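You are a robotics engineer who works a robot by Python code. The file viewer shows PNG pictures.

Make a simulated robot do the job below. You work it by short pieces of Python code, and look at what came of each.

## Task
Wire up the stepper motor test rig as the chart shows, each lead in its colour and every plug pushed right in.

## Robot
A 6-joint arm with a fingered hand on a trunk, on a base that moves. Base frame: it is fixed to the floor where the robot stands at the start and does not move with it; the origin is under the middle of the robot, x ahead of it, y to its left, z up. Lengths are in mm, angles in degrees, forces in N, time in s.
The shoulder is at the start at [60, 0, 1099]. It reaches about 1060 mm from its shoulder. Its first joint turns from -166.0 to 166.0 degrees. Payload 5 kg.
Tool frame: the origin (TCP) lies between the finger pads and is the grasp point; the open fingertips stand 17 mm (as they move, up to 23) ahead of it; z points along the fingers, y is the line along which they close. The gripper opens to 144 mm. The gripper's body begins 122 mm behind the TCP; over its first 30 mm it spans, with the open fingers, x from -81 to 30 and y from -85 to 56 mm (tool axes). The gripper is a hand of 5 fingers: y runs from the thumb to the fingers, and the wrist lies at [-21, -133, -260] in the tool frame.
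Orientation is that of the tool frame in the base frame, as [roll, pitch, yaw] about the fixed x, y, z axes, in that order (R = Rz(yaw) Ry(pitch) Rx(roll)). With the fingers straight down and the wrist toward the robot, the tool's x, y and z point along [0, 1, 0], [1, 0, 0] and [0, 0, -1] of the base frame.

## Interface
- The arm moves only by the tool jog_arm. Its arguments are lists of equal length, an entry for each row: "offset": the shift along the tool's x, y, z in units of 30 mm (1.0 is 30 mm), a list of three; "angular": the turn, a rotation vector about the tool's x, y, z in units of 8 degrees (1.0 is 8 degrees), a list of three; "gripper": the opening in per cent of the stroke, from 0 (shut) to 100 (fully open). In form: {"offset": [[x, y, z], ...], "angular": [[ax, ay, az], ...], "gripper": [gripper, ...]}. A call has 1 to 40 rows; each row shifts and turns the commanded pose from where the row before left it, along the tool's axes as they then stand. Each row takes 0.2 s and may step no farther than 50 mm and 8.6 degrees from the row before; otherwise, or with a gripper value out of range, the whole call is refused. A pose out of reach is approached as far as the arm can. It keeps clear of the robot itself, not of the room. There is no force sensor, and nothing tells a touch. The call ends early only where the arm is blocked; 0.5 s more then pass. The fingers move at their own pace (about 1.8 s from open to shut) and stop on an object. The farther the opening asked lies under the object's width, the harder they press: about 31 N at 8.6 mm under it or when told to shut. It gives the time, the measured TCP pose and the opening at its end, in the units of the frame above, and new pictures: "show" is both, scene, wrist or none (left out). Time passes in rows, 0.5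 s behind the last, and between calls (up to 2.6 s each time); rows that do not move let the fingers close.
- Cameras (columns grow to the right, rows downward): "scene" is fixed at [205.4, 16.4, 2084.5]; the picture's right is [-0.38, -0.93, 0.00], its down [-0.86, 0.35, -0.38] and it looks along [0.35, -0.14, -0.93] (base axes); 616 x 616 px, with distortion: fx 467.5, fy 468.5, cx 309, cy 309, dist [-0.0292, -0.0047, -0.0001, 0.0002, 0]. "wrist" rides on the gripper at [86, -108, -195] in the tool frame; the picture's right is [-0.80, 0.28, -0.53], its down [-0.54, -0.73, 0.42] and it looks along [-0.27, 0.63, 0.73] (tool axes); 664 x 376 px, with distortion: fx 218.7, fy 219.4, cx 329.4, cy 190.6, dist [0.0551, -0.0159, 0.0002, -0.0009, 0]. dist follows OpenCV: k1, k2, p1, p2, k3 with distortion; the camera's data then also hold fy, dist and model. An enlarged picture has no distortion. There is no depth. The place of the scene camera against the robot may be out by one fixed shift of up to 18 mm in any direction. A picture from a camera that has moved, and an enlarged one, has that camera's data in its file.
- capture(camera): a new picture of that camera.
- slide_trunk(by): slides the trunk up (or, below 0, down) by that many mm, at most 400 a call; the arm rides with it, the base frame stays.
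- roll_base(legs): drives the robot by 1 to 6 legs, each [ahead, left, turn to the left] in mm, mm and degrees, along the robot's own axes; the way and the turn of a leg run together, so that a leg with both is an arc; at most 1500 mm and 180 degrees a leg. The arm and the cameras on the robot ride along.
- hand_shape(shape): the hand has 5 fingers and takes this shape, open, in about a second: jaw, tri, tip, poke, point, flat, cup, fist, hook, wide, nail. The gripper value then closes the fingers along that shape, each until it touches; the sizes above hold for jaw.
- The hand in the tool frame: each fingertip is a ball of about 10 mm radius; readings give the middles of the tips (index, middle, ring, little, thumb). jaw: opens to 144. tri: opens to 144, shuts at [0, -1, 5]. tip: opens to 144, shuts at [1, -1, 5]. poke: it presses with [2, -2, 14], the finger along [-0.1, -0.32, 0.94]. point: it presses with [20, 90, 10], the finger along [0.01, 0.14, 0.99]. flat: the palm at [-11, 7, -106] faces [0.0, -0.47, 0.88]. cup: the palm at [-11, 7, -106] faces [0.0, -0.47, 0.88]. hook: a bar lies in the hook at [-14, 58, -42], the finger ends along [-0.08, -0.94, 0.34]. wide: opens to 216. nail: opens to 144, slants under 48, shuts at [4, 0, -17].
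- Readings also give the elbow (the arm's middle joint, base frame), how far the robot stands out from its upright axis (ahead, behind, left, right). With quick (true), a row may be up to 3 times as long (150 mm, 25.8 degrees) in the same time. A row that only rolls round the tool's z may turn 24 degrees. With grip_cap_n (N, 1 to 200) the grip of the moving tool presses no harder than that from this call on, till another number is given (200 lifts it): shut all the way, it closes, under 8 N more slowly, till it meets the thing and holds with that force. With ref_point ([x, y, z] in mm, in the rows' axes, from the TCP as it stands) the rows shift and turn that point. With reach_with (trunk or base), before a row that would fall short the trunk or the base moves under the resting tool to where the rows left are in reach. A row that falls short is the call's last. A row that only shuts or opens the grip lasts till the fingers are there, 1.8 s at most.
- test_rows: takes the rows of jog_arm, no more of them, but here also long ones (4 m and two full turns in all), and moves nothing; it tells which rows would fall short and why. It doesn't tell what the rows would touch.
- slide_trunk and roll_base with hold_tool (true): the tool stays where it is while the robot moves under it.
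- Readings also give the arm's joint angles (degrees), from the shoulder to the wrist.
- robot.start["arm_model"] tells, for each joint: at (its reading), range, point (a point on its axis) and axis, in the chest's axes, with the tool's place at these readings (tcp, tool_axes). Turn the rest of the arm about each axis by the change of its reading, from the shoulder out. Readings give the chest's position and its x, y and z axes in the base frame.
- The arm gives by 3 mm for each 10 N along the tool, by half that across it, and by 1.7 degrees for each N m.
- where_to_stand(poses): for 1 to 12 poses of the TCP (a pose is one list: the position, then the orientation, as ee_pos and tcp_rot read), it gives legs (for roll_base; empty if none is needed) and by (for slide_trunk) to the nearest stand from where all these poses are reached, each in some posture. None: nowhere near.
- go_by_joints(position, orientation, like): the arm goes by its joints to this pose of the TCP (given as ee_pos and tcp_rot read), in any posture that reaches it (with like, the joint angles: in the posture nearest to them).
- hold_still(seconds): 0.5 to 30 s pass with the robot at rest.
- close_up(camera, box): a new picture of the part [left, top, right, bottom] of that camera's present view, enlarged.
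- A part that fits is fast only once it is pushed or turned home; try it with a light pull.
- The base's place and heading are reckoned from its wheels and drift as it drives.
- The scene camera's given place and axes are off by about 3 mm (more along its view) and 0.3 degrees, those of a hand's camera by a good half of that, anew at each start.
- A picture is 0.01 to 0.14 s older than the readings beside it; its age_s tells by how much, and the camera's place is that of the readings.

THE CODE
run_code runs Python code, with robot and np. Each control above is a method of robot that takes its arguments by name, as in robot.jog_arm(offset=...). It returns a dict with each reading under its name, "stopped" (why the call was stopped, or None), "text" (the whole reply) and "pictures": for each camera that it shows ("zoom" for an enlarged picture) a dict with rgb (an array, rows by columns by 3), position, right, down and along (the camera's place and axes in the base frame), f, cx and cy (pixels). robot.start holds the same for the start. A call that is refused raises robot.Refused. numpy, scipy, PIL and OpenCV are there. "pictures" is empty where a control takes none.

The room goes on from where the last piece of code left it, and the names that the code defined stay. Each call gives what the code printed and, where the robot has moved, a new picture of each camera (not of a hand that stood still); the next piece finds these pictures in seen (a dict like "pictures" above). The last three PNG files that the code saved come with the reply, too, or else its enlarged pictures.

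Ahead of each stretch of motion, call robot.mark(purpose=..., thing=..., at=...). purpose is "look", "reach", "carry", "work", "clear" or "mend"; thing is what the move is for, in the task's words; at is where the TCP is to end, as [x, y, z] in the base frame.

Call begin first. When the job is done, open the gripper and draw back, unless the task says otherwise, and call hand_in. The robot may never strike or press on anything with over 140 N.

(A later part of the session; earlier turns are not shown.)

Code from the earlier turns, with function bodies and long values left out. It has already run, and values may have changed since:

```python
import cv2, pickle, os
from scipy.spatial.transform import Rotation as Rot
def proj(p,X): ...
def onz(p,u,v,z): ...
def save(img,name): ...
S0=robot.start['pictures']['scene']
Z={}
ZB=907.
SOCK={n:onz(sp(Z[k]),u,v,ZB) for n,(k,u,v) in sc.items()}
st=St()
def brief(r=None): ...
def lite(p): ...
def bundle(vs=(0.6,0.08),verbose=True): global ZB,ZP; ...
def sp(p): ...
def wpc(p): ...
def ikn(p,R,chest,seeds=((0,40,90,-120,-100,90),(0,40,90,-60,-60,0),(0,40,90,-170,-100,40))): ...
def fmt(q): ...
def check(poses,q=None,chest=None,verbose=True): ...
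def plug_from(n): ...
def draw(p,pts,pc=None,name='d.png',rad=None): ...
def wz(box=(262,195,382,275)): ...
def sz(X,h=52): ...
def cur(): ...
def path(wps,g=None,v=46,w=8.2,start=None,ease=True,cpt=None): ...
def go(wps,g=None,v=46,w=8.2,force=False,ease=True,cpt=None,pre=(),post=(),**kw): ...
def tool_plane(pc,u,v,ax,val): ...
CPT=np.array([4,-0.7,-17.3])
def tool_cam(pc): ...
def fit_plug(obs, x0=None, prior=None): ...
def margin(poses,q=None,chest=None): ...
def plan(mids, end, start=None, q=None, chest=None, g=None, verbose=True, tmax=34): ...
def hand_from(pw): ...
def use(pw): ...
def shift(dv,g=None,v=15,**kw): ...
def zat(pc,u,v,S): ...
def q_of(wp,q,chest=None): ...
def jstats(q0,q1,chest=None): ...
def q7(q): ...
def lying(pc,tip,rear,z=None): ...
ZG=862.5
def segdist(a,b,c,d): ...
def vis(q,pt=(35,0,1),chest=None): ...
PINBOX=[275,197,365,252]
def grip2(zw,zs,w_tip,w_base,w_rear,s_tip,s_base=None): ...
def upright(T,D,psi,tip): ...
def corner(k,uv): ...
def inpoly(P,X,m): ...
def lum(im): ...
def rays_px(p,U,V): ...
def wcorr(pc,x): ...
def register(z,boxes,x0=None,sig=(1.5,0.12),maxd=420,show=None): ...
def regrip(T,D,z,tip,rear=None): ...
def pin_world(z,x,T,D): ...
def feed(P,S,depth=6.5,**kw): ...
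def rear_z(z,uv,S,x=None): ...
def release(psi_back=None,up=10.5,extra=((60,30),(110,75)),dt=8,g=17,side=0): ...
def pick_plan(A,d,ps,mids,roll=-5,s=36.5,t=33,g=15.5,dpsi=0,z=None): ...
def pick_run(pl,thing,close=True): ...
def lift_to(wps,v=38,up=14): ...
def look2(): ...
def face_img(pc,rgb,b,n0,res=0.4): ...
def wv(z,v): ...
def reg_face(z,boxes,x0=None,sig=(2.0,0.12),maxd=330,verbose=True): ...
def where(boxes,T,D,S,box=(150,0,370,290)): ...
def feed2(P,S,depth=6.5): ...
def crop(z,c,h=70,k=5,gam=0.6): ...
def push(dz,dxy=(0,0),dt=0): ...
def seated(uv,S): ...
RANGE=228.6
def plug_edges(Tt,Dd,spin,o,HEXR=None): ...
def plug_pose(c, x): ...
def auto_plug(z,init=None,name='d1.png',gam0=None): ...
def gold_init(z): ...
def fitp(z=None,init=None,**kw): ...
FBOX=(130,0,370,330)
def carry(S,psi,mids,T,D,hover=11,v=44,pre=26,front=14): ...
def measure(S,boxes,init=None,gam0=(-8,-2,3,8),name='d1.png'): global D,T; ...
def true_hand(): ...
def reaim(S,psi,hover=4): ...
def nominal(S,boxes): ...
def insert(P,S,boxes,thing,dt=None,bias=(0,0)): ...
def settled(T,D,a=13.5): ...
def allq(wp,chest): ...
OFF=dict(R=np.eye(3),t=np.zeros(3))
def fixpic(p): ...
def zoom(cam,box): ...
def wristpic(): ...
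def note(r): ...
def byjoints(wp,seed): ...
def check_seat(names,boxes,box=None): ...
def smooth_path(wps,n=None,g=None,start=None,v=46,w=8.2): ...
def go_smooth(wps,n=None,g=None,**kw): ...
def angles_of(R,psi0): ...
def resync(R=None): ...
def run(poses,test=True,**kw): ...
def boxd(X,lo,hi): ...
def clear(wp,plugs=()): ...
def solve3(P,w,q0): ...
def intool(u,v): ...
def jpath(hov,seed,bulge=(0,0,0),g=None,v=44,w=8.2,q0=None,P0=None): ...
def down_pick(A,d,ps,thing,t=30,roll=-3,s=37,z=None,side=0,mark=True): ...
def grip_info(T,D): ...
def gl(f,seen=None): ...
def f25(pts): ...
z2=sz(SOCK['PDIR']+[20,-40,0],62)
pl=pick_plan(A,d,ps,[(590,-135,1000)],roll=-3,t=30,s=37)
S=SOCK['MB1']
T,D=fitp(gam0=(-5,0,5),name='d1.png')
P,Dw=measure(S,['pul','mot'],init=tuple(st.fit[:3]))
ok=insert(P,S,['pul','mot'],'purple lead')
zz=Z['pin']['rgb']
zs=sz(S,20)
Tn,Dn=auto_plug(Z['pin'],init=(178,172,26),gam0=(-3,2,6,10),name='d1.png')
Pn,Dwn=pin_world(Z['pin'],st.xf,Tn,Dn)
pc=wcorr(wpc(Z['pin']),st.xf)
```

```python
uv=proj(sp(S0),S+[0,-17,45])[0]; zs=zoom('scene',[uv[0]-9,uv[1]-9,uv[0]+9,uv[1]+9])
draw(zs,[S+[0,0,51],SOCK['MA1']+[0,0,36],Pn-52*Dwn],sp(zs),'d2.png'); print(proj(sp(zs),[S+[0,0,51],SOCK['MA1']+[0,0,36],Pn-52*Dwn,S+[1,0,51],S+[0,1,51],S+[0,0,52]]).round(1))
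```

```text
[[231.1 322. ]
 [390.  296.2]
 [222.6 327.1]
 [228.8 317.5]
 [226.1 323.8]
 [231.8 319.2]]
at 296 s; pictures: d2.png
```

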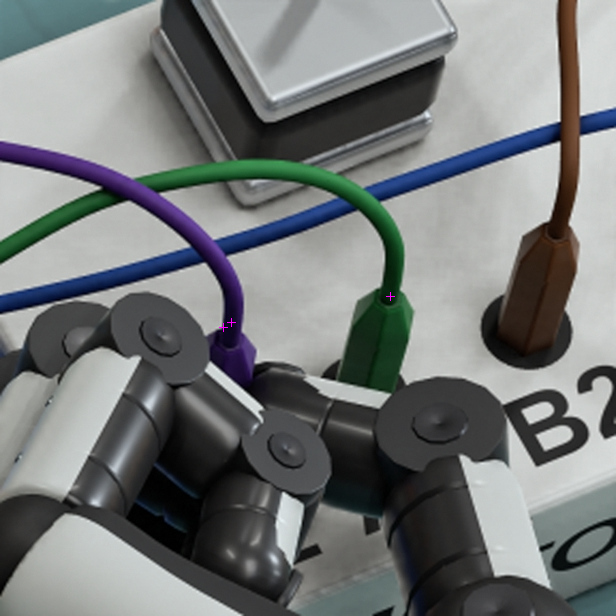

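```python
robot.mark(purpose='mend',thing='purple lead',at=[float(v) for v in st.p+[2.5,0,9.5]])
c=cur(); u=c.copy(); u[2]+=8; e=u.copy(); e[0]+=2.3; e[2]+=2
go([u,e],v=5,ease=False)
P,Dw=measure(S,['pul','mot'],init=(176,163,27.5))
def rear_view(P,Dw,extra=()):
    global zs
    uv=proj(sp(S0),P-52*Dw)[0]; zs=zoom('scene',[uv[0]-9,uv[1]-9,uv[0]+9,uv[1]+9]); draw(zs,[P-52*Dw]+list(extra),sp(zs),'d2.png'); print('rear predicted px',proj(sp(zs),P-52*Dw).round(1))
def rear_off(u,v,P,Dw):
    Rr=P-52*Dw; X=onz(sp(zs),u,v,Rr[2]); print('rear seen - fit',X-Rr); return X-Rr
rear_view(P,Dw)
```

```text
t 296.7 stop None pos [765.4, -410.4, 939.1] err [-1.39 -0.74  1.4 ] rot err [-0.2   0.03  0.01] w 0.2 q [49.0, 55.0, 76.0, -57.0, -66.0, -21.0] tips [5.2, 10.0, -15.3] [3.9, -13.1, -18.6]
face [-0.3  -1.58  0.71  0.11  0.19  0.05] sd [0.04 0.14 0.09] ['pul ncc 0.99', 'mot ncc 0.98']
plug fit px [177.64 169.43  26.41   1.24   0.36] others [(np.float64(2.13), np.float64(1.2)), (np.float64(2.13), np.float64(1.4)), (np.float64(2.13), np.float64(2.1)), (np.float64(2.11), np.float64(5.0)), (np.float64(2.11), np.float64(5.0))] 
 T [34.14  2.19  1.14] a 16.1 b 3.4 grip at 34.2
tip - socket [ 1.6  -2.85  6.19] dir [ 0.06 -0.04 -1.  ] hand-cmd [-1.35 -1.77  1.81]
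rear predicted px [[304.2 306.9]]
at 297 s; pictures: scene, wrist, d1.png, d2.png
```

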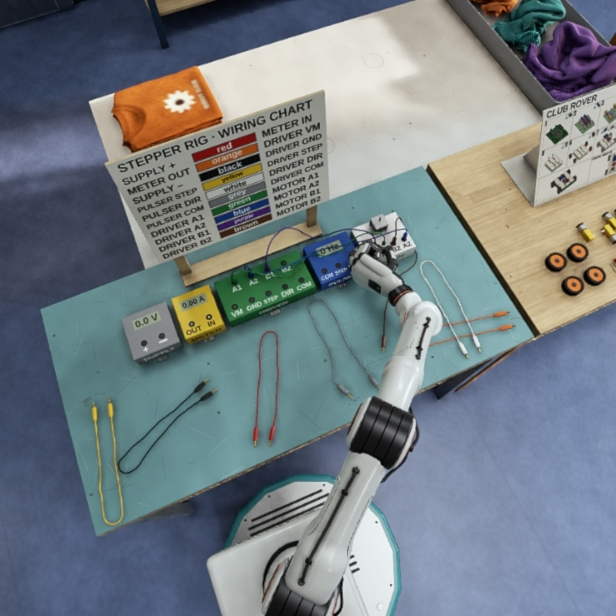

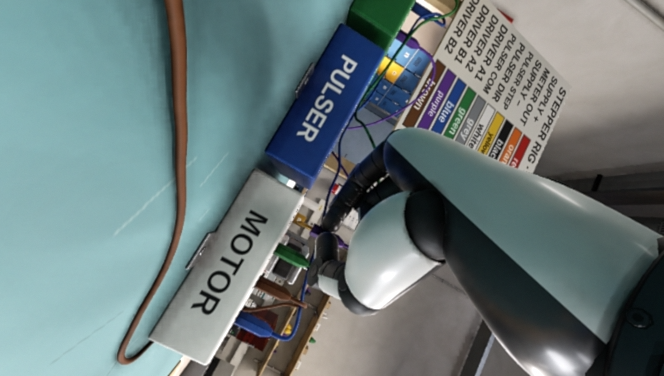

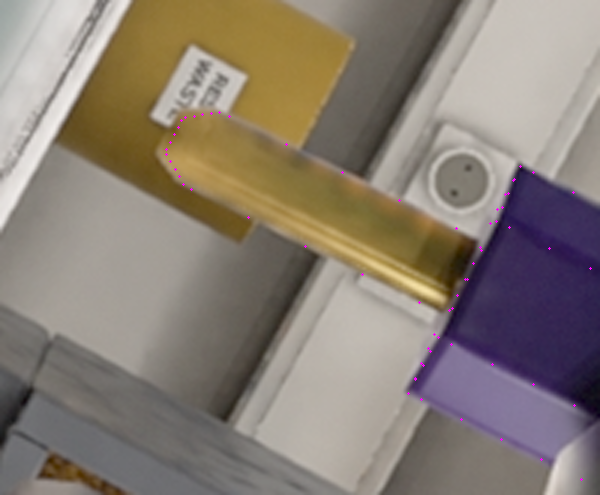

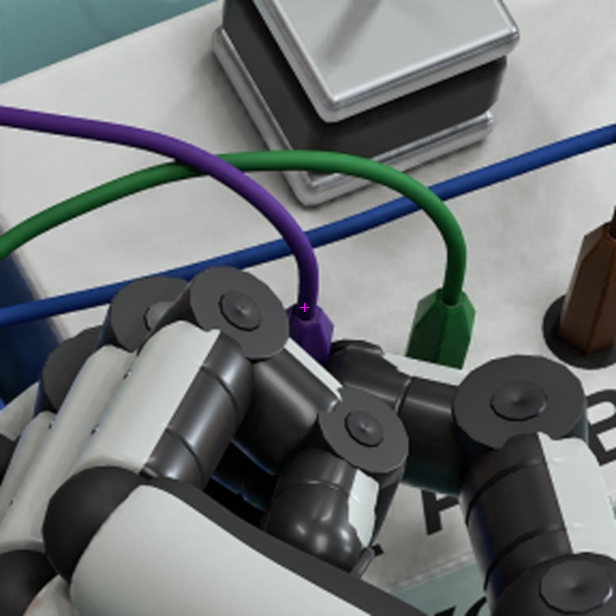

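```python
rear_off(309,315,P,Dw)
def show_plugs(names,h=26,name='d1.png',x=None):
    x=st.xf if x is None else x; w=wristpic(); uv=proj(wcorr(wpc(w),x),[SOCK[n]+[0,0,18] for n in names]); c_=(uv.max(0)+uv.min(0))/2
    zz=zoom('wrist',[max(0,c_[0]-h*1.76),max(0,c_[1]-h),min(664,c_[0]+h*1.76),min(376,c_[1]+h)]); z_=dict(zz); z_['rgb']=(255*(zz['rgb']/255.)**0.6).astype(np.uint8)
    pts=[SOCK[n]+[0,0,k] for n in names for k in (0,18,36)]; draw(z_,pts,wcorr(wpc(zz),x),name); print(names,proj(wcorr(wpc(zz),x),pts).round(1).tolist()); return zz
Z['m1']=show_plugs(['MA1','MB2'],name='d1.png',h=32); Z['m2']=show_plugs(['MA2'],name='d2.png'); Z['m3']=show_plugs(['B1','A2'],name='d3.png')
```

```text
rear seen - fit [-1.85 -0.09  0.  ]
['MA1', 'MB2'] [[289.0, 43.3], [383.9, 94.1], [477.7, 144.4], [180.0, 235.1], [277.4, 285.8], [373.6, 336.0]]
['MA2'] [[206.8, 127.0], [331.6, 190.2], [455.0, 252.7]]
['B1', 'A2'] [[201.3, 234.7], [277.2, 282.8], [352.5, 330.6], [310.4, 42.4], [384.6, 90.3], [458.2, 137.9]]
at 297 s; pictures: d1.png, d2.png, d3.png
```

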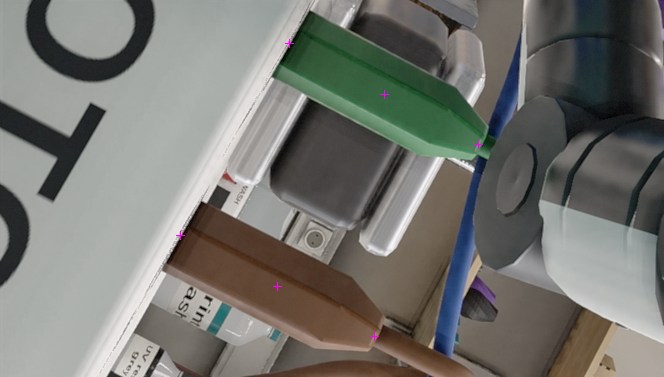

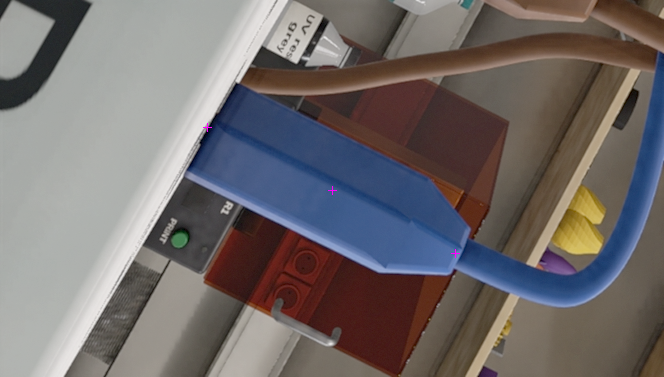

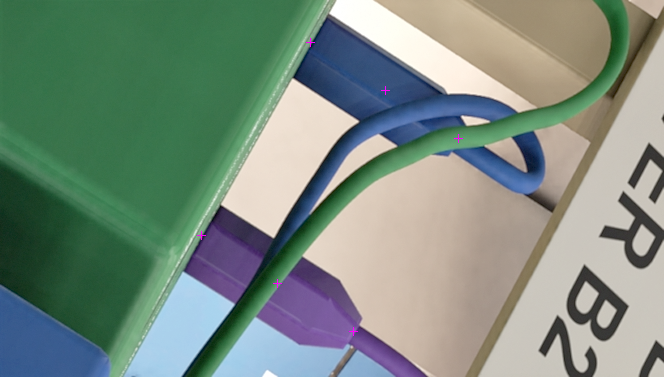

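```python
def avgzoom(box,n=5):
    zs_=[zoom('wrist',box) for _ in range(n)]; z_=dict(zs_[0]); z_['rgb']=np.mean([a['rgb'].astype(float) for a in zs_],0).round().astype(np.uint8); return z_
za=avgzoom(PINBOX); a=(255*(za['rgb'][160:280,225:335]/255.)**0.6).astype(np.uint8); save(cv2.resize(a,None,fx=8,fy=8,interpolation=cv2.INTER_CUBIC),'d1.png')
```

```text
at 297 s; pictures: d1.png
```

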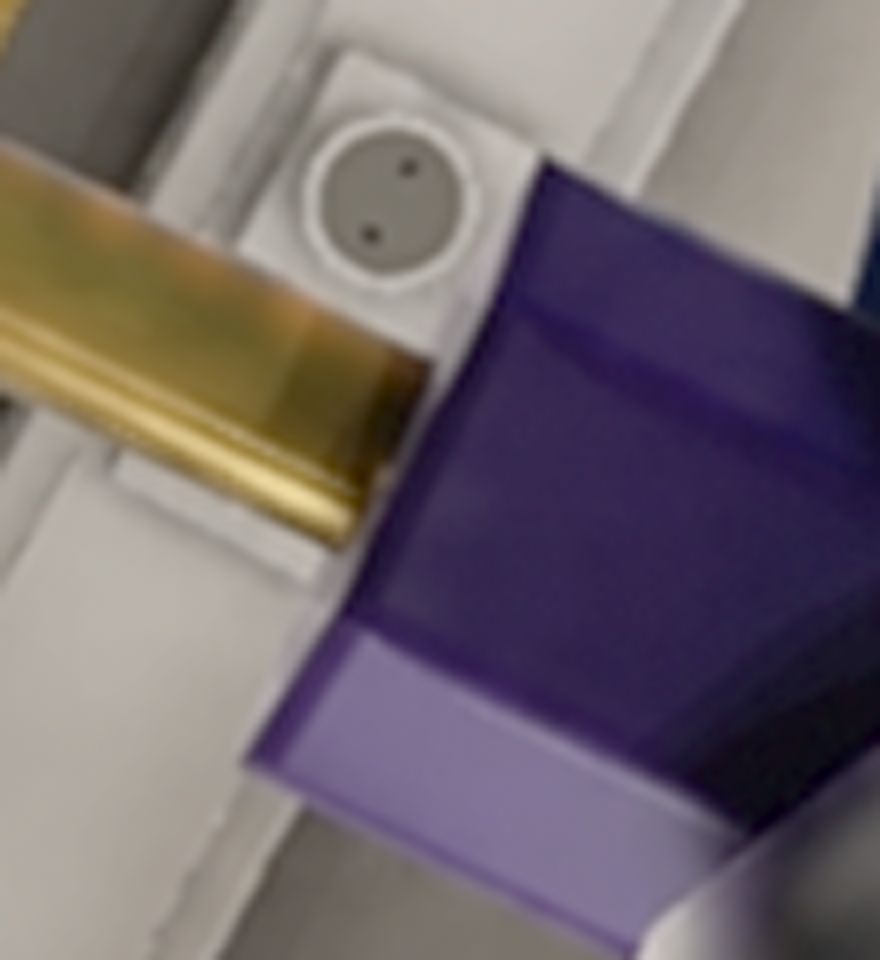

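```python
def set_world(Pw,Dww):
    global T,D
    p,R=true_hand(); T=R.T@(Pw-p); D=R.T@(Dww/np.linalg.norm(Dww)); return Pw
P=set_world(S+np.array([-2.0,-2.8,6.2]),np.array([0.022,-0.04,-1])); grip_info(T,D)
ok=insert(P,S,['pul','mot'],'purple lead'); print(ok)
zz=Z['pin']['rgb']; save((255*(zz/255.)**0.6).astype(np.uint8),'d1.png')
```

```text
axis at x=2: [  2.    -1.1  -10.28] a 14.3 b 2.5 L 33.8
t 298.2 stop None pos [768.5, -408.6, 928.5] err [-0.29 -1.74  3.5 ] rot err [-0.2   0.03  0.01] w 0.1 q [49.0, 56.0, 76.0, -56.0, -66.0, -22.0] tips [5.8, 9.6, -14.8] [3.9, -13.1, -18.6]
nominal tip [ 1.31 -0.22 -4.34] hand-cmd [ 0.21 -2.25  3.2 ]
t 300.2 stop None pos [767.2, -409.1, 914.5] err [-0.86 -2.28 14.57] rot err [-0.37 -0.51 -0.03] w 0.3 q [48.0, 57.0, 74.0, -60.0, -63.0, -17.0] tips [5.5, 10.2, -15.3] [-0.2, -13.1, -18.3]
nominal tip [ -1.01   0.56 -18.11] hand-cmd [-0.45 -3.58 13.39]
rear px if home [506. 340.] 1 mm short [512. 343.] cam z 893
True
at 300 s; pictures: scene, wrist, d1.png
```

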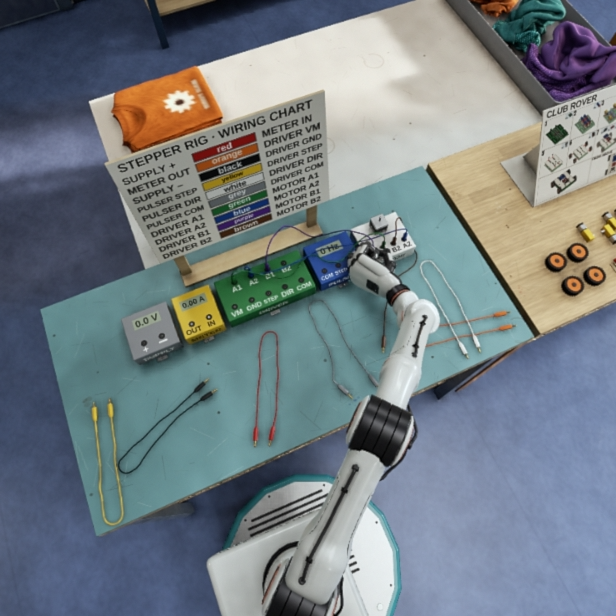

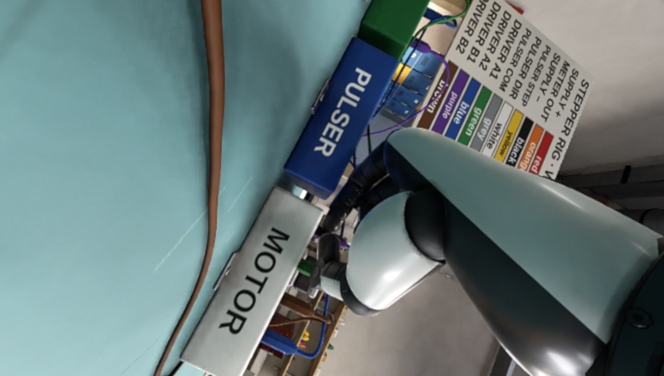

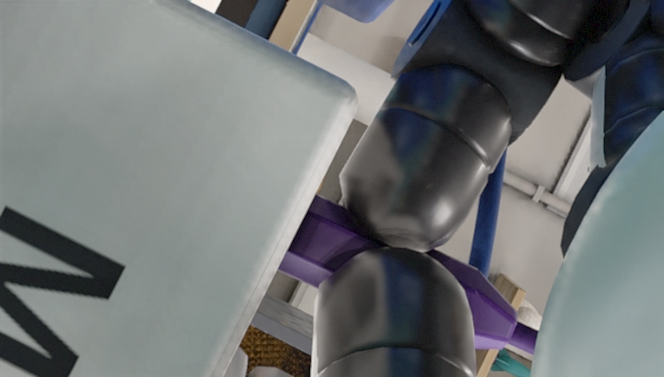

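```python
robot.mark(purpose='clear',thing='purple lead',at=[float(v) for v in st.p+[-94,57,85]])
release(up=12.5); check_seat(['MB1'],['pul','mot'])
z=sz(np.array([490,-345,852]),40); save(z['rgb'],'d2.png')
z2=sz(SOCK['PCOM']+[30,0,0],70); save(z2['rgb'],'d3.png')
```

```text
t 303.6 stop None pos [672.2, -349.3, 986.3] err [-1.33  0.63  1.78] rot err [-0.03 -0.21 -0.02] w 25.4 q [52.0, 35.0, 98.0, -67.0, -65.0, -7.0] tips [2.3, 23.2, -16.0] [2.7, -23.7, -18.1]
at 304 s; pictures: scene, wrist, d1.png, d2.png, d3.png
```

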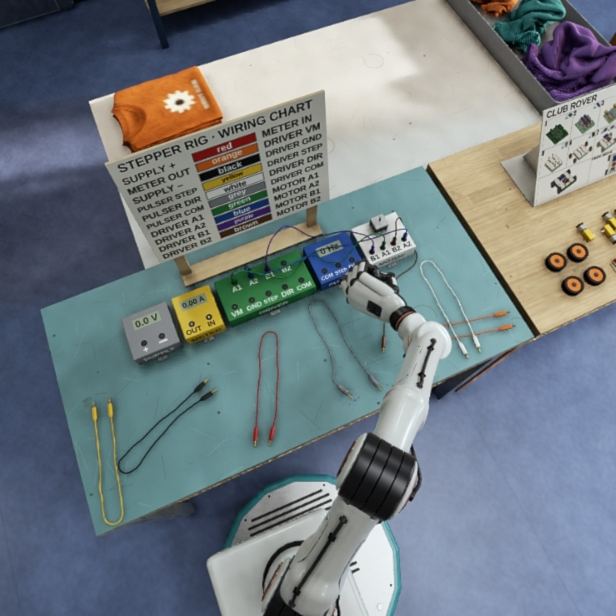

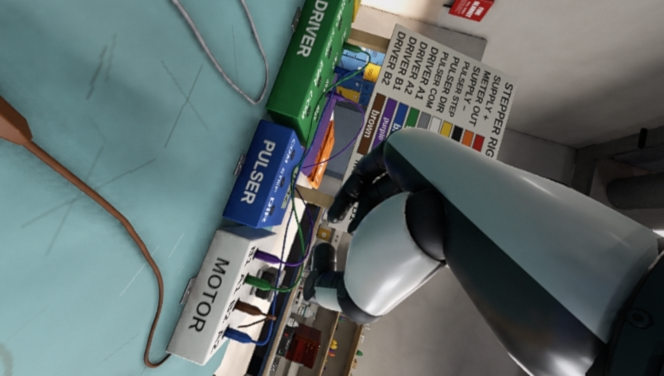

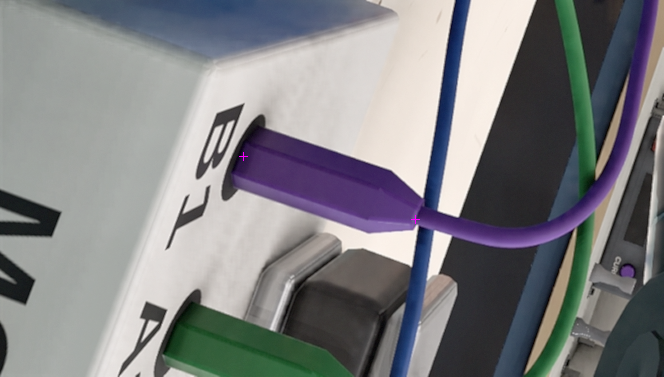

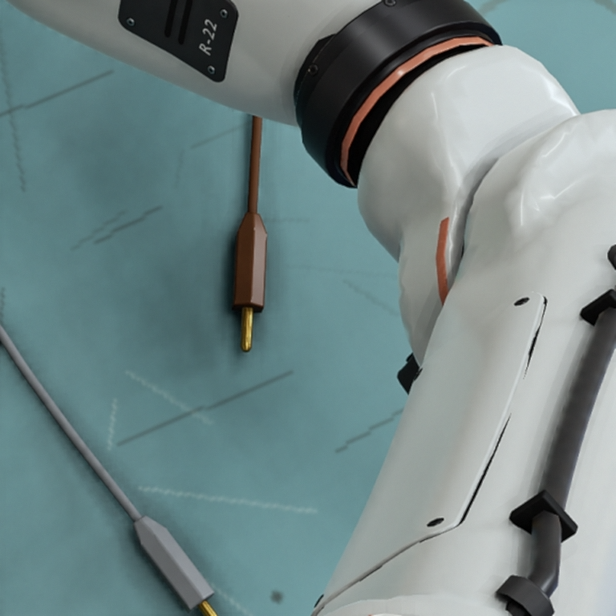

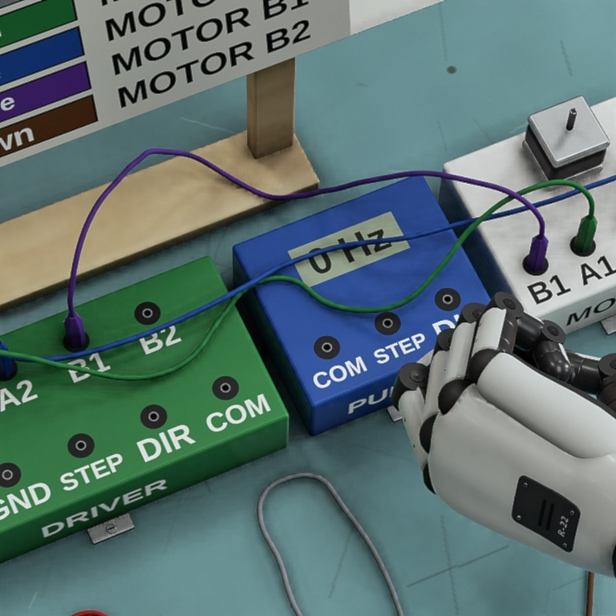

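```python
Ab,db,psb=lying(sp(z),(247,351),(253,213)); Gb=Ab-37*db
zw=sz(np.array([430,-600,852]),62); save(zw['rgb'],'d1.png')
tests={'brown':[Gb[0],Gb[1],862.5,psb,30,-3],'high':[650,-470,1340,165,-60,0],'B2':[813,-160,918,200,-76.5,0],'white':[415,-528,862.5,175,30,-3],'white2':[418,-567,862.5,175,30,-3],'PDIR':[749,-341,918,175,-76.5,0],'org':[460,-671,862.5,260,30,-3],'org2':[418,-664,862.5,260,30,-3]}
for y in (-200,-300,-400):
    print(y)
    for k,w in tests.items(): print('  ',k,allq(w,(0,y,1099,0)))
```

```text
tip [ 482.54 -316.3   854.5 ] psi 151.9 len 52.5
-200
   brown [86,-112,-99,108] [86,7,99,-133]
   high [81,-90,-85,52] [81,40,85,-177]
   B2 [86,-60,-84,-16] [86,71,84,116]
   white [65,-120,-129,103] [65,-33,129,-170]
   white2 [54,-114,-139,110] [54,-41,139,-177]
   PDIR [106,-49,-79,-30] [106,86,79,106]
   org [71,176,-106,35] [71,-71,106,147]
   org2 [82,172,-100,34] [82,-69,100,152]
-300
   brown [98,-110,-89,105] [98,18,89,-128]
   high [93,-95,-73,51] [93,44,73,-170]
   B2 [91,-54,-77,-22] [91,82,77,115]
   white [84,-124,-114,97] [84,-19,114,-158]
   white2 [77,-123,-119,99] [77,-24,119,-162]
   PDIR [114,-38,-75,-38] [114,100,75,100]
   org [84,180,-104,42] [84,-66,104,157]
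   org2 [94,176,-98,41] [94,-64,98,161]
-400
   brown [104,-107,-80,103] [104,28,80,-122]
   high [101,-103,-60,53] [101,45,60,-159]
   B2 [91,-48,-70,-27] [91,93,70,115]
   white [98,-124,-103,94] [98,-8,103,-150]
   white2 [92,-124,-107,95] [92,-12,107,-153]
   PDIR [118,-26,-72,-44] [118,114,72,96]
   org [92,-175,-104,49] [92,-60,104,164]
   org2 [101,-178,-99,49] [101,-58,99,168]
at 304 s; pictures: d1.png
```

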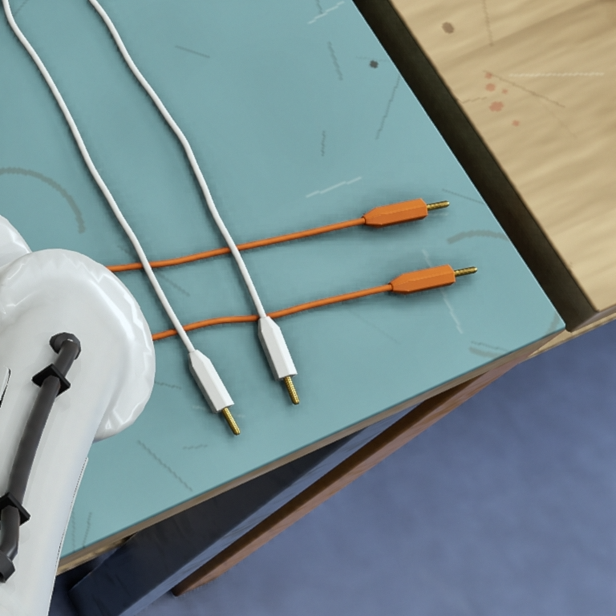

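```python
LW={}
for k,(a_,b_) in {'wht1':((238,434),(193,350)),'wht2':((297,404),(263,317)),'org1':((449,204),(364,221)),'org2':((477,270),(391,288))}.items(): LW[k]=lying(sp(zw),a_,b_)
for y in (-300,-450,-550,-650):
    for k in ('org1','org2'):
        A,d,ps=LW[k]; G=A-37*d
        print(y,k,[allq([G[0],G[1],862.5,ps+dp,t_,-3],(0,y,1099,0)).split(' ')[0] for t_,dp in ((30,0),(20,0),(25,-8))])
```

```text
tip [ 377.51 -525.16  854.5 ] psi 178.9 len 52.8
tip [ 380.2  -564.53  854.5 ] psi 171.0 len 53.0
tip [ 452.2  -707.87  854.5 ] psi 259.5 len 52.1
tip [ 410.83 -701.03  854.5 ] psi 259.8 len 52.3
-300 org1 ['[84,-180,-105,42]', '[81,-173,-106,33]', '[77,-169,-112,44]']
-300 org2 ['[94,176,-98,41]', '[91,-177,-99,31]', '[87,-174,-105,42]']
-450 org1 ['[95,-171,-105,53]', '[94,-166,-103,43]', '[91,-162,-108,54]']
-450 org2 ['[104,-174,-99,52]', '[104,-169,-98,42]', '[100,-166,-102,52]']
-550 org1 ['[97,-163,-106,61]', '[98,-159,-104,50]', '[94,-156,-108,60]']
-550 org2 ['[106,-165,-101,60]', '[107,-162,-98,49]', '[104,-158,-102,59]']
-650 org1 ['[95,-154,-110,69]', '[98,-152,-105,58]', '[94,-148,-109,68]']
-650 org2 ['[104,-156,-104,67]', '[106,-153,-100,56]', '[103,-150,-103,66]']
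at 304 s; pictures: none, as the robot has not moved
```

```python
zf=zoom('scene',[316,316,616,616]); save((255*(zf['rgb']/255.)**0.7).astype(np.uint8),'d1.png')
S1=robot.capture(camera='scene')['pictures']['scene']
for h_ in (0,100,200,300):
    pts=np.array([onz(sp(S1),*px,h_)[:2] for px in ((228,535),(262,487),(305,475),(350,487),(385,520),(400,560),(396,600))]); print(h_,np.linalg.norm(pts-[0,97],axis=1).round())
print({k:v for k,v in st.last.items() if k not in ('text','pictures')})
```

```text
0 [345. 342. 326. 324. 342. 360. 362.]
100 [332. 335. 321. 318. 331. 342. 341.]
200 [319. 328. 316. 312. 319. 325. 319.]
300 [307. 321. 312. 306. 308. 309. 298.]
{'stopped': None, 'time_s': 303.6, 'ee_pos': [672.2, -349.3, 986.3], 'tcp_rot': [179.8, 65.7, 148.8], 'gripper_width': 25.4, 'shape': 'nail', 'fingertips': [[2.3, 23.2, -16.0], [-13.2, -5.5, -67.3], [-35.0, -9.1, -78.8], [-50.8, -10.8, -88.6], [2.7, -23.7, -18.1]], 'joint angles': [51.8, 35.2, 0.0, 97.9, -66.8, -65.1, -6.9], 'elbow': [206.2, -88.3, 1364.9], "joints allow a turn about the tool's z of": [250.0, -80.0], 'trunk travel left (down, up)': [-508.0, 82.0], 'robot x, y, heading': [-2.2, 96.2, 0.2], 'stands out': [695.0, 319.0, 319.0, 502.0], 'chest position': [0.5, 95.4, 1100.0], 'chest axes': [[1.0, 0.0007, -0.0009], [-0.0007, 1.0, 0.001], [0.0009, -0.001, 1.0]]}
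at 304 s; pictures: d1.png
```

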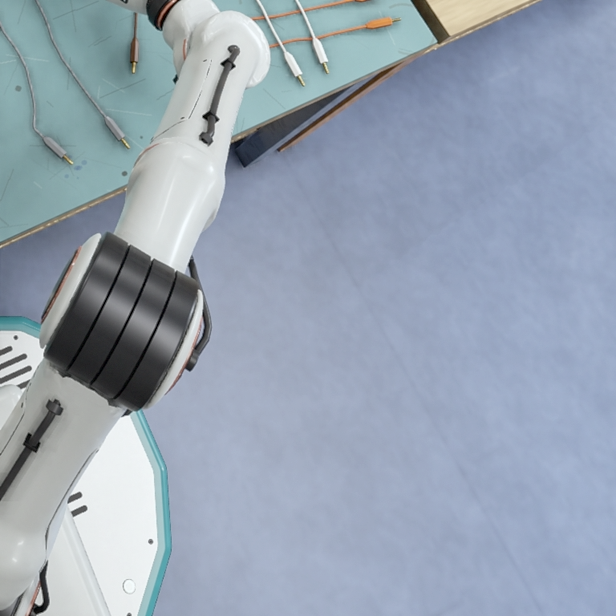

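```python
print(onz(sp(zf),245,167,0),onz(sp(zf),280,152,0))
x0=reg_face(zoom('wrist',FBOX),['pul','mot'])
robot.mark(purpose='reach',thing='brown lead',at=[float(Gb[0]-7),float(Gb[1]+4),846.])
r=robot.roll_base(legs=[[0,-620,0]],hold_tool=True); note(r); print(r['text'][:400]); brief(r); print(r['robot x, y, heading'],st.chest)
x1=reg_face(zoom('wrist',FBOX),['pul','mot'],sig=(8,0.8))
```

```text
[ 376.1  -683.13    0.  ] [ 376.11 -772.62    0.  ]
face [ 0.81  0.25  0.72  0.01  0.1  -0.01] sd [0.13 0.47 0.14] ['pul ncc 0.99', 'mot ncc 0.99']
time_s: 316.4
ee_pos: [672.0, -330.9, 985.1]
tcp_rot: [-179.6, 65.7, 149.7]
gripper_width: 25.4
shape: nail
fingertips: [[2.3, 23.2, -16.0], [-13.2, -5.5, -67.3], [-35.0, -9.1, -78.8], [-50.8, -10.8, -88.6], [2.7, -23.7, -18.1]]
joint angles: [-27.1, 14.7, 0.0, 131.1, 40.2, -45.6, -79.5]
elbow: [173.9, -450.4, 1430.3]
trunk travel left (down, up): [-508.0, 82.0]
robot x, y, heading: [2.9, -510.0, 
t 316.4 stop None pos [672.0, -330.9, 985.1] err [-1.53 19.03  0.58] rot err [-0.24 -0.09  0.34] w 25.4 q [-27.0, 15.0, 131.0, 40.0, -46.0, -80.0] tips [2.3, 23.2, -16.0] [2.7, -23.7, -18.1]
[2.9, -510.0, 0.2] (np.float64(1.6), np.float64(-508.0), np.float64(1098.4), np.float64(0.372417322016841))
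face [ 0.52 -3.17  8.96  0.53  1.5  -0.  ] sd [0.16 0.4  0.08] ['pul ncc 0.48', 'mot ncc 0.30']
at 316 s; pictures: scene, wrist, 477_zoom.png, 479_zoom.png
```

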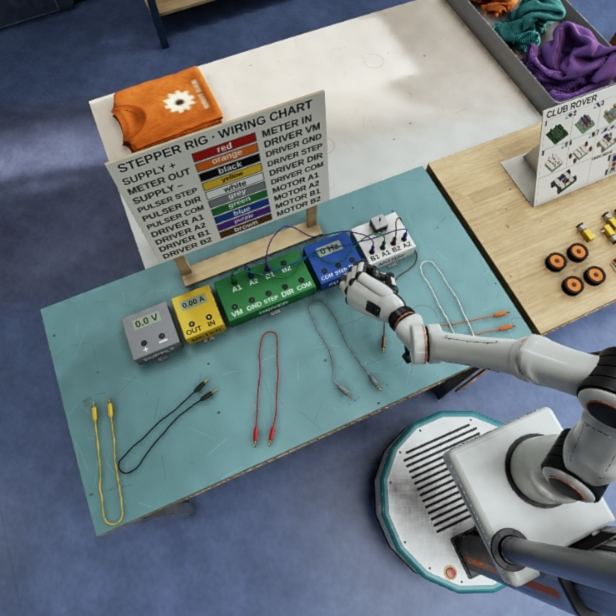

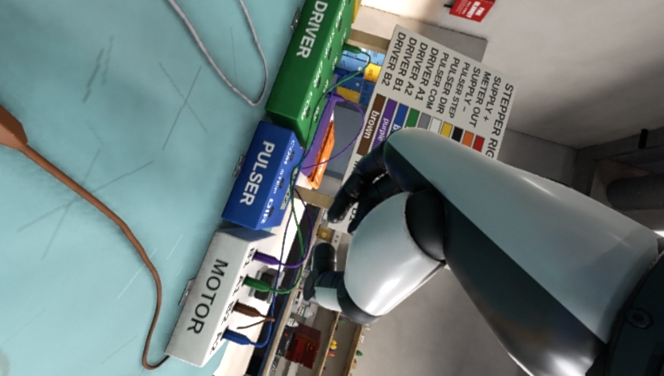

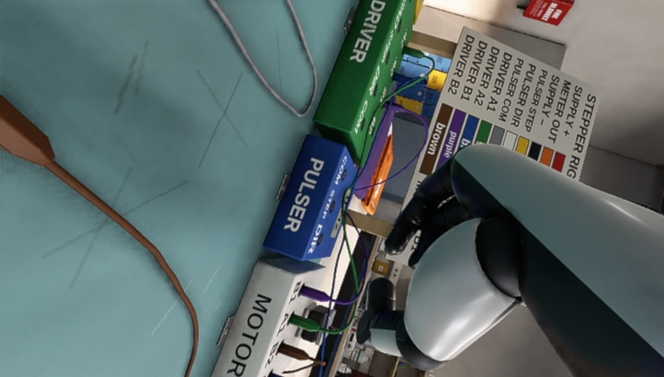

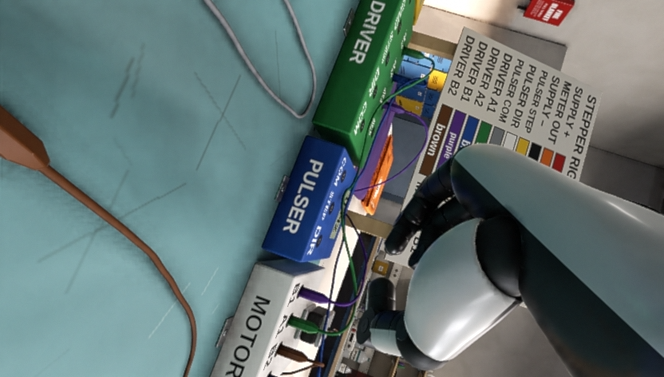

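```python
zf_=zoom('wrist',(130,0,370,376)); x1=reg_face(zf_,['drv','pul','mot'],x0=[0,-18,0,0,0,0],sig=(8,0.5),maxd=400)
x2=reg_face(zoom('wrist',FBOX),['drv','pul','mot'],x0=x1,sig=(8,0.5),maxd=400); print(wpc(zf_)['position'])
```

```text
face [  2.03 -15.71   0.95   0.01   0.16  -0.24] sd [0.06 0.09 0.1 ] ['drv ncc 0.97', 'pul ncc 0.99', 'mot ncc 0.98']
face [  2.34 -15.76   1.63   0.     0.3   -0.23] sd [0.05 0.08 0.09] ['drv ncc 0.98', 'pul ncc 0.99', 'mot ncc 0.99']
[ 437.11 -313.96  987.87]
at 316 s; pictures: 481_zoom.png, 482_zoom.png
```

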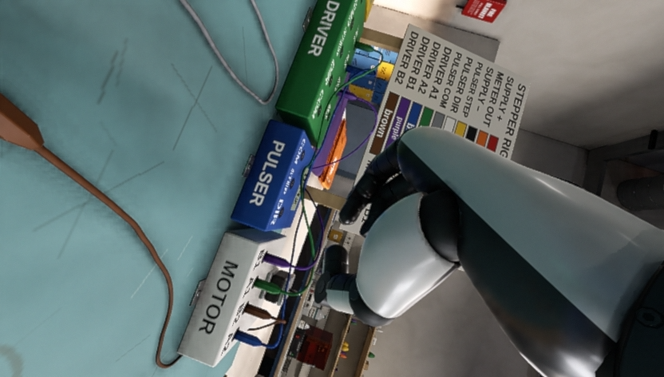

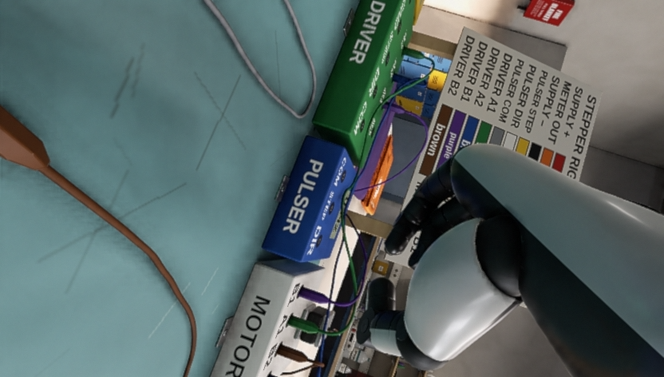

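```python
def apply_reg(x,c,keep=(0.5,0.1)):
    Rr=Rot.from_rotvec(np.radians([0,0,x[5]])).as_matrix(); dx=np.array([x[0]-keep[0],x[1]-keep[1],0])
    OFF['R']=Rr@OFF['R']; OFF['t']=Rr@(OFF['t']-c)+c+dx; note(st.last); print(OFF['t'],np.degrees(Rot.from_matrix(OFF['R']).as_rotvec()),st.chest)
Rold=st.R.copy(); apply_reg((x1+x2)/2,wpc(zf_)['position']); print(np.degrees(Rot.from_matrix(st.mR@Rold.T).as_rotvec()),st.mp-st.p)
resync(); print(st.mp-st.p)
A=Ab+[-1,0.5,0]
pl=pick_plan(A,db,psb,[(590,-342,975)],roll=-3,t=30,s=37); assert pl
```

```text
[  3.29 -12.54   0.  ] [ 0.    0.   -0.24] (np.float64(2.489690424111813), np.float64(-522.0371768417926), np.float64(1098.4), np.float64(0.1361254077983085))
[-0.24 -0.09  0.1 ] [0.09 2.23 0.58]
resynced [ 673.39 -347.39  985.33] 149.0991457719358 -65.70052367590169 0.1646046324021951
[ 0.53  1.18 -0.23]
margin -21.5 rows 13 (0.5, 2) q end [   1.   31.  109. -102.  -73.  108.]
Traceback (most recent call last):
  File "code182", line 7, in <module>
    pl=pick_plan(A,db,psb,[(590,-342,975)],roll=-3,t=30,s=37); assert pl
                                                                      ^^
AssertionError
at 316 s; pictures: scene, wrist
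```

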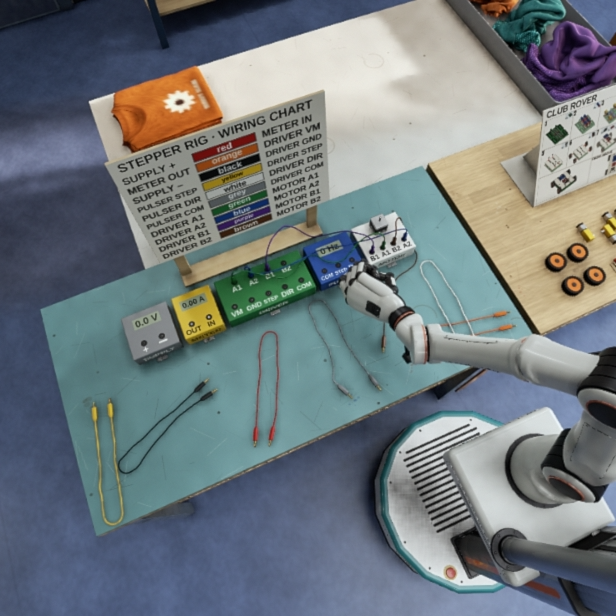

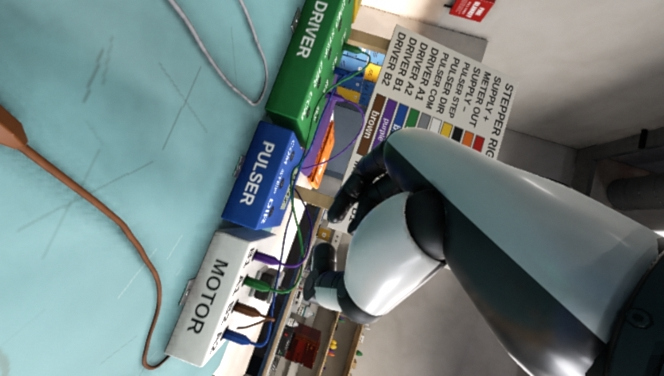

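```python
G=A-37*db; hov=[G[0],G[1],ZG+38,psb,30,-3]
for bump in (10,18,25):
    wps=[[625,-343,985,149+bump*0.8,-48,0],[575,-340,965,150+bump,-22,-1],[535,-336,930,151+bump*0.5,10,-2],hov]
    poses,_=path(wps,g=15.5); ok,Q=check(poses); print(Q[:,3:].round().T)
jp,Qo=jpath(hov,[1,31,109,-102,-73,108],g=15.5); print(np.array([angles_of(R,150) for p,R,g in jp]).round().T)
```

```text
rows 13 ok True maxerr 0.0 min [ -25.    5.  109. -112.  -73.  -76.] max [  1.  31. 133.  32. -14. 108.] end [   1.   31.  109. -102.  -73.  108.] sing 25 maxstep 45
[[  32.   14.  -13.  -58.  -91. -105. -110. -112. -111. -109. -107. -103. -102.]
 [ -39.  -27.  -17.  -14.  -19.  -27.  -36.  -43.  -51.  -58.  -64.  -71.  -73.]
 [ -76.  -65.  -42.    3.   41.   62.   74.   84.   91.   97.  102.  107.  108.]]
rows 14 ok True maxerr 0.0 min [ -24.    6.  109. -112.  -73.  -75.] max [  1.  31. 133.  30. -21. 108.] end [   1.   31.  109. -102.  -73.  108.] sing 36 maxstep 34
[[  30.    8.  -22.  -56.  -84.  -99. -107. -111. -112. -112. -110. -107. -103. -102.]
 [ -40.  -31.  -24.  -21.  -25.  -31.  -39.  -45.  -51.  -56.  -62.  -67.  -71.  -73.]
 [ -75.  -61.  -37.   -3.   28.   49.   63.   75.   84.   92.   98.  103.  107.  108.]]
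rows 15 ok True maxerr 0.0 min [ -24.    7.  109. -113.  -73.  -74.] max [  1.  31. 134.  29. -27. 108.] end [   1.   31.  109. -102.  -73.  108.] sing 46 maxstep 30
[[  29.    6.  -22.  -52.  -77.  -94. -103. -109. -112. -113. -112. -110. -107. -103. -102.]
 [ -41.  -34.  -29.  -27.  -29.  -35.  -41.  -48.  -53.  -57.  -61.  -65.  -69.  -72.  -73.]
 [ -74.  -60.  -38.  -10.   17.   37.   53.   66.   76.   85.   93.   99.  103.  107.  108.]]
rows 16 min [ -25.   12.  109. -102.  -73.  -70.] max [  5.  31. 141.  33. -47. 108.] low 899.0
[[151. 153. 154. 154. 154. 152. 150. 148. 146. 145. 144. 144. 146. 148. 151. 152.]
 [-64. -59. -54. -48. -41. -33. -25. -16.  -8.   1.   9.  15.  21.  25.  29.  30.]
 [ -3.  -9. -15. -20. -24. -27. -30. -31. -31. -30. -27. -23. -18. -13.  -6.  -3.]]
at 316 s; pictures: none, as the robot has not moved
```

```python
def tail(G,ps,t,roll,start,g,z=None):
    z=z or ZG; m=[G[0],G[1],z+7,ps,t,roll]; e=[G[0],G[1],z,ps,t,roll]
    p2,_=path([m],g=g,start=start,v=12,ease=False); p3,end=path([e],g=g,start=m,v=4,ease=False); return p2+p3,end
def minclear(poses,plugs=()):
    mn={}
    for p,R,g in poses:
        for k,v in clear(list(p+R@CPT)+list(angles_of(R,180)),plugs).items(): mn[k]=min(mn.get(k,(99,0)),v)
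    return mn
tl,end=tail(G,psb,30,-3,hov,15.5); print(minclear(jp,('MB1','MA1','MB2','MA2')))
pick_run((jp+tl,end,G),'brown lead'); zz=Z['hw']['rgb']; save((255*(zz/255.)**0.7).astype(np.uint8),'d2.png')
```

```text
{}
t 323.0 stop None pos [508.7, -314.3, 846.0] err [0.35 0.47 0.42] rot err [-0.08 -0.24 -0.05] w 1.8 q [1.0, 36.0, 108.0, -101.0, -70.0, 103.0] tips [5.0, 10.1, -15.1] [3.4, -14.9, -17.5]
at 323 s; pictures: scene, wrist, d2.png
```

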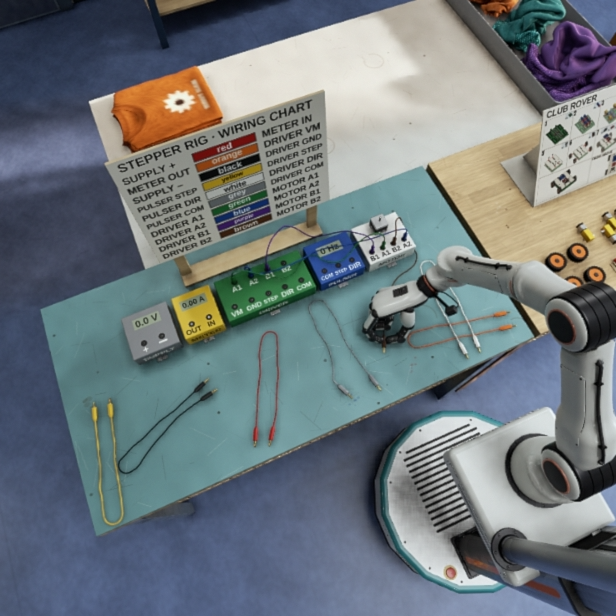

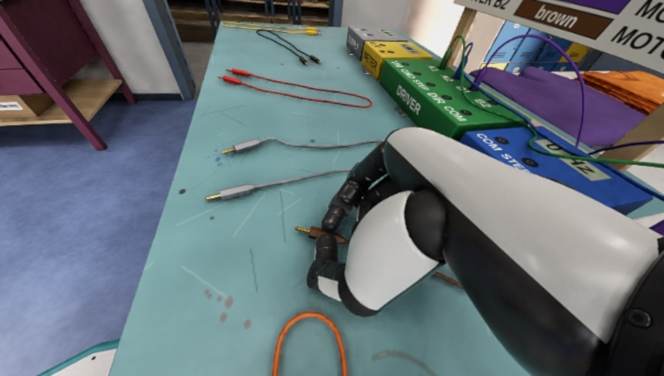

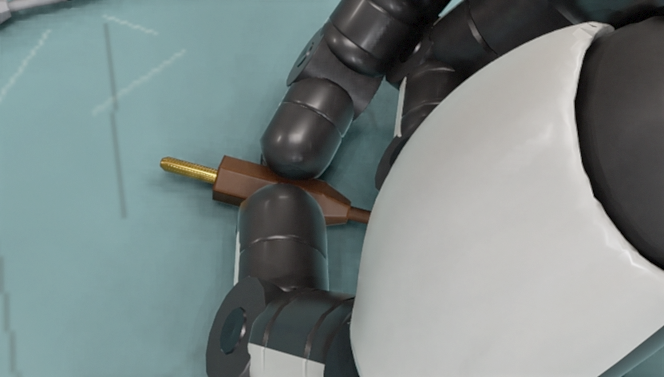

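```python
S=SOCK['B2']; robot.mark(purpose='carry',thing='brown lead',at=[float(v) for v in S+[0,0,45]])
lift_to([[535,-345,930,155,22,-2],[600,-430,1070,168,-5,0],[715,-490,1290,180,-40,0]],v=42)
Z['pin']=zoom('wrist',PINBOX); T,D=fitp(gam0=(-5,0,5),name='d1.png'); grip_info(T,D); Ts,Ds=settled(T,D)
z=sz(SOCK['MB2']+[0,0,60],55); save(z['rgb'],'d2.png')
```

```text
rows 16 ok True maxerr 0.0 min [   0.   10.   75. -118.  -82.   80.] max [  11.   35.  109. -101.  -71.  109.] end [  11.   13.   75. -109.  -82.   80.] sing 89 maxstep 5
t 326.7 stop None pos [727.4, -475.2, 1279.7] err [-0.46 -1.43  0.38] rot err [-0.08  0.2   0.1 ] w 0.1 q [11.0, 13.0, 74.0, -109.0, -82.0, 80.0] tips [5.1, 8.7, -14.8] [3.6, -13.0, -16.9]
init [  0.92 160.   176.    22.  ]
plug fit px [160.97 177.3   23.73   6.95  -1.03] others [(np.float64(2.53), np.float64(6.9)), (np.float64(2.53), np.float64(6.9)), (np.float64(2.52), np.float64(7.1)), (np.float64(2.46), np.float64(0.0)), (np.float64(2.45), np.float64(4.4))] 
 T [36.37 -1.27 -0.59] a 11.9 b -1.8 grip at 35.1
axis at x=2: [ 2.   -0.19 -7.83] a 11.9 b -1.8 L 35.1
at 328 s; pictures: scene, wrist, d1.png, d2.png
```

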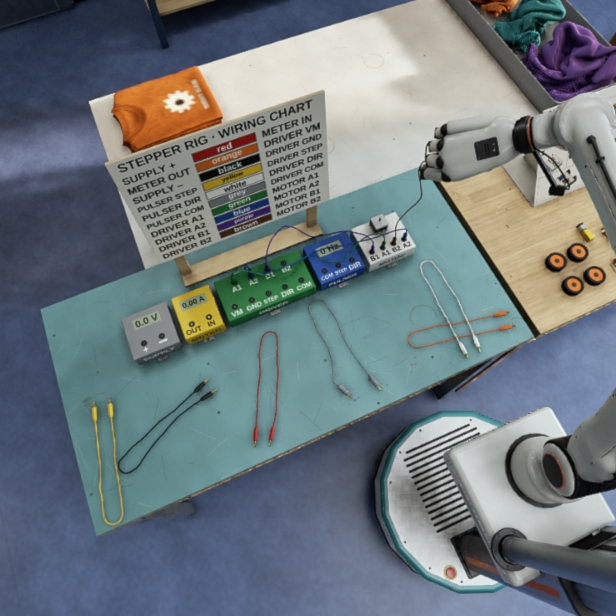

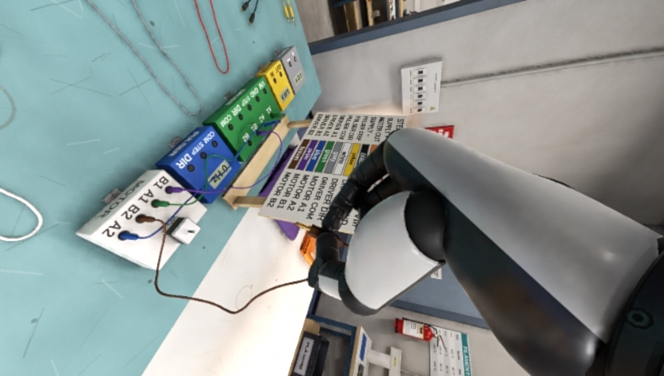

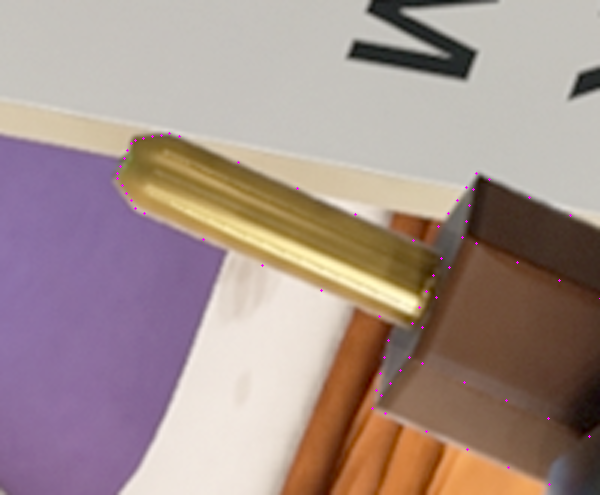

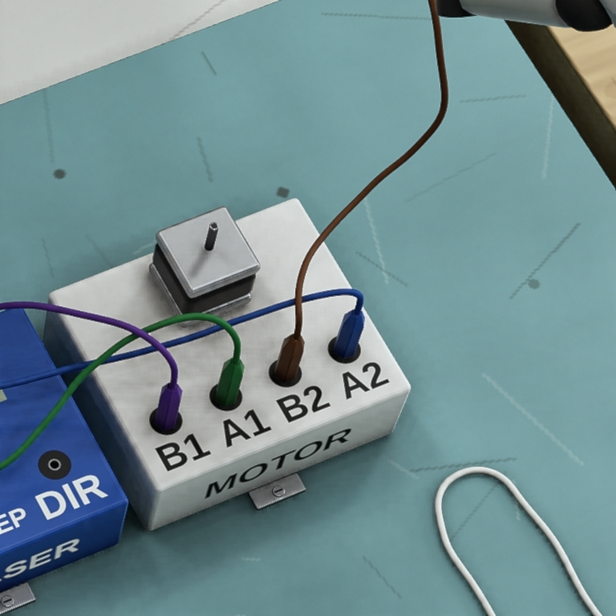

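```python
carry(S,200,[(790,-370,1230),(812,-235,1100)],T,D,hover=9,pre=50,front=4)
P,Dw=measure(S,['drv','pul']); grip_info(T,D); save(Z['pin']['rgb'],'d3.png'); rear_view(P,Dw)
```

```text
margin 19.2 rows 12 (1, 1) q end [-15.  44.  91. -43. -61. -27.]
rows 18 ok True maxerr 0.0 min [ -15.   14.   75. -109.  -78.  -30.] max [  9.  50.  92. -39. -49.  77.] end [-15.  50.  88. -39. -63. -30.] sing 78 maxstep 13
t 331.7 stop None pos [827.9, -135.8, 945.4] err [1.44 1.28 1.35] rot err [ 0.02 -0.13 -0.22] w 0.1 q [-15.0, 50.0, 88.0, -39.0, -63.0, -30.0] tips [6.1, 9.2, -15.6] [4.1, -14.4, -16.7]
face [ 2.32 -0.47  1.92  0.08  0.01 -0.02] sd [0.07 0.05 0.1 ] ['drv ncc 0.84', 'pul ncc 0.97']
init [  0.73 187.   189.    20.  ]
plug fit px [185.79 185.86  23.86 -24.72   0.23] others [(np.float64(1.92), np.float64(-24.7)), (np.float64(1.92), np.float64(-23.0)), (np.float64(1.92), np.float64(-28.1)), (np.float64(1.9), np.float64(-22.0)), (np.float64(1.85), np.float64(-18.0))] 
 T [27.71  9.02 16.61] a 41.2 b 13.1 grip at 41.3
tip - socket [16.66 16.87 16.15] dir [ 0.36  0.4  -0.84] hand-cmd [ 0.21  1.53 -0.24]
axis at x=2: [ 2.    1.08 -5.89] a 41.2 b 13.1 L 41.3
rear predicted px [[307.9 307.4]]
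at 332 s; pictures: scene, wrist, d1.png, d3.png, d2.png
```

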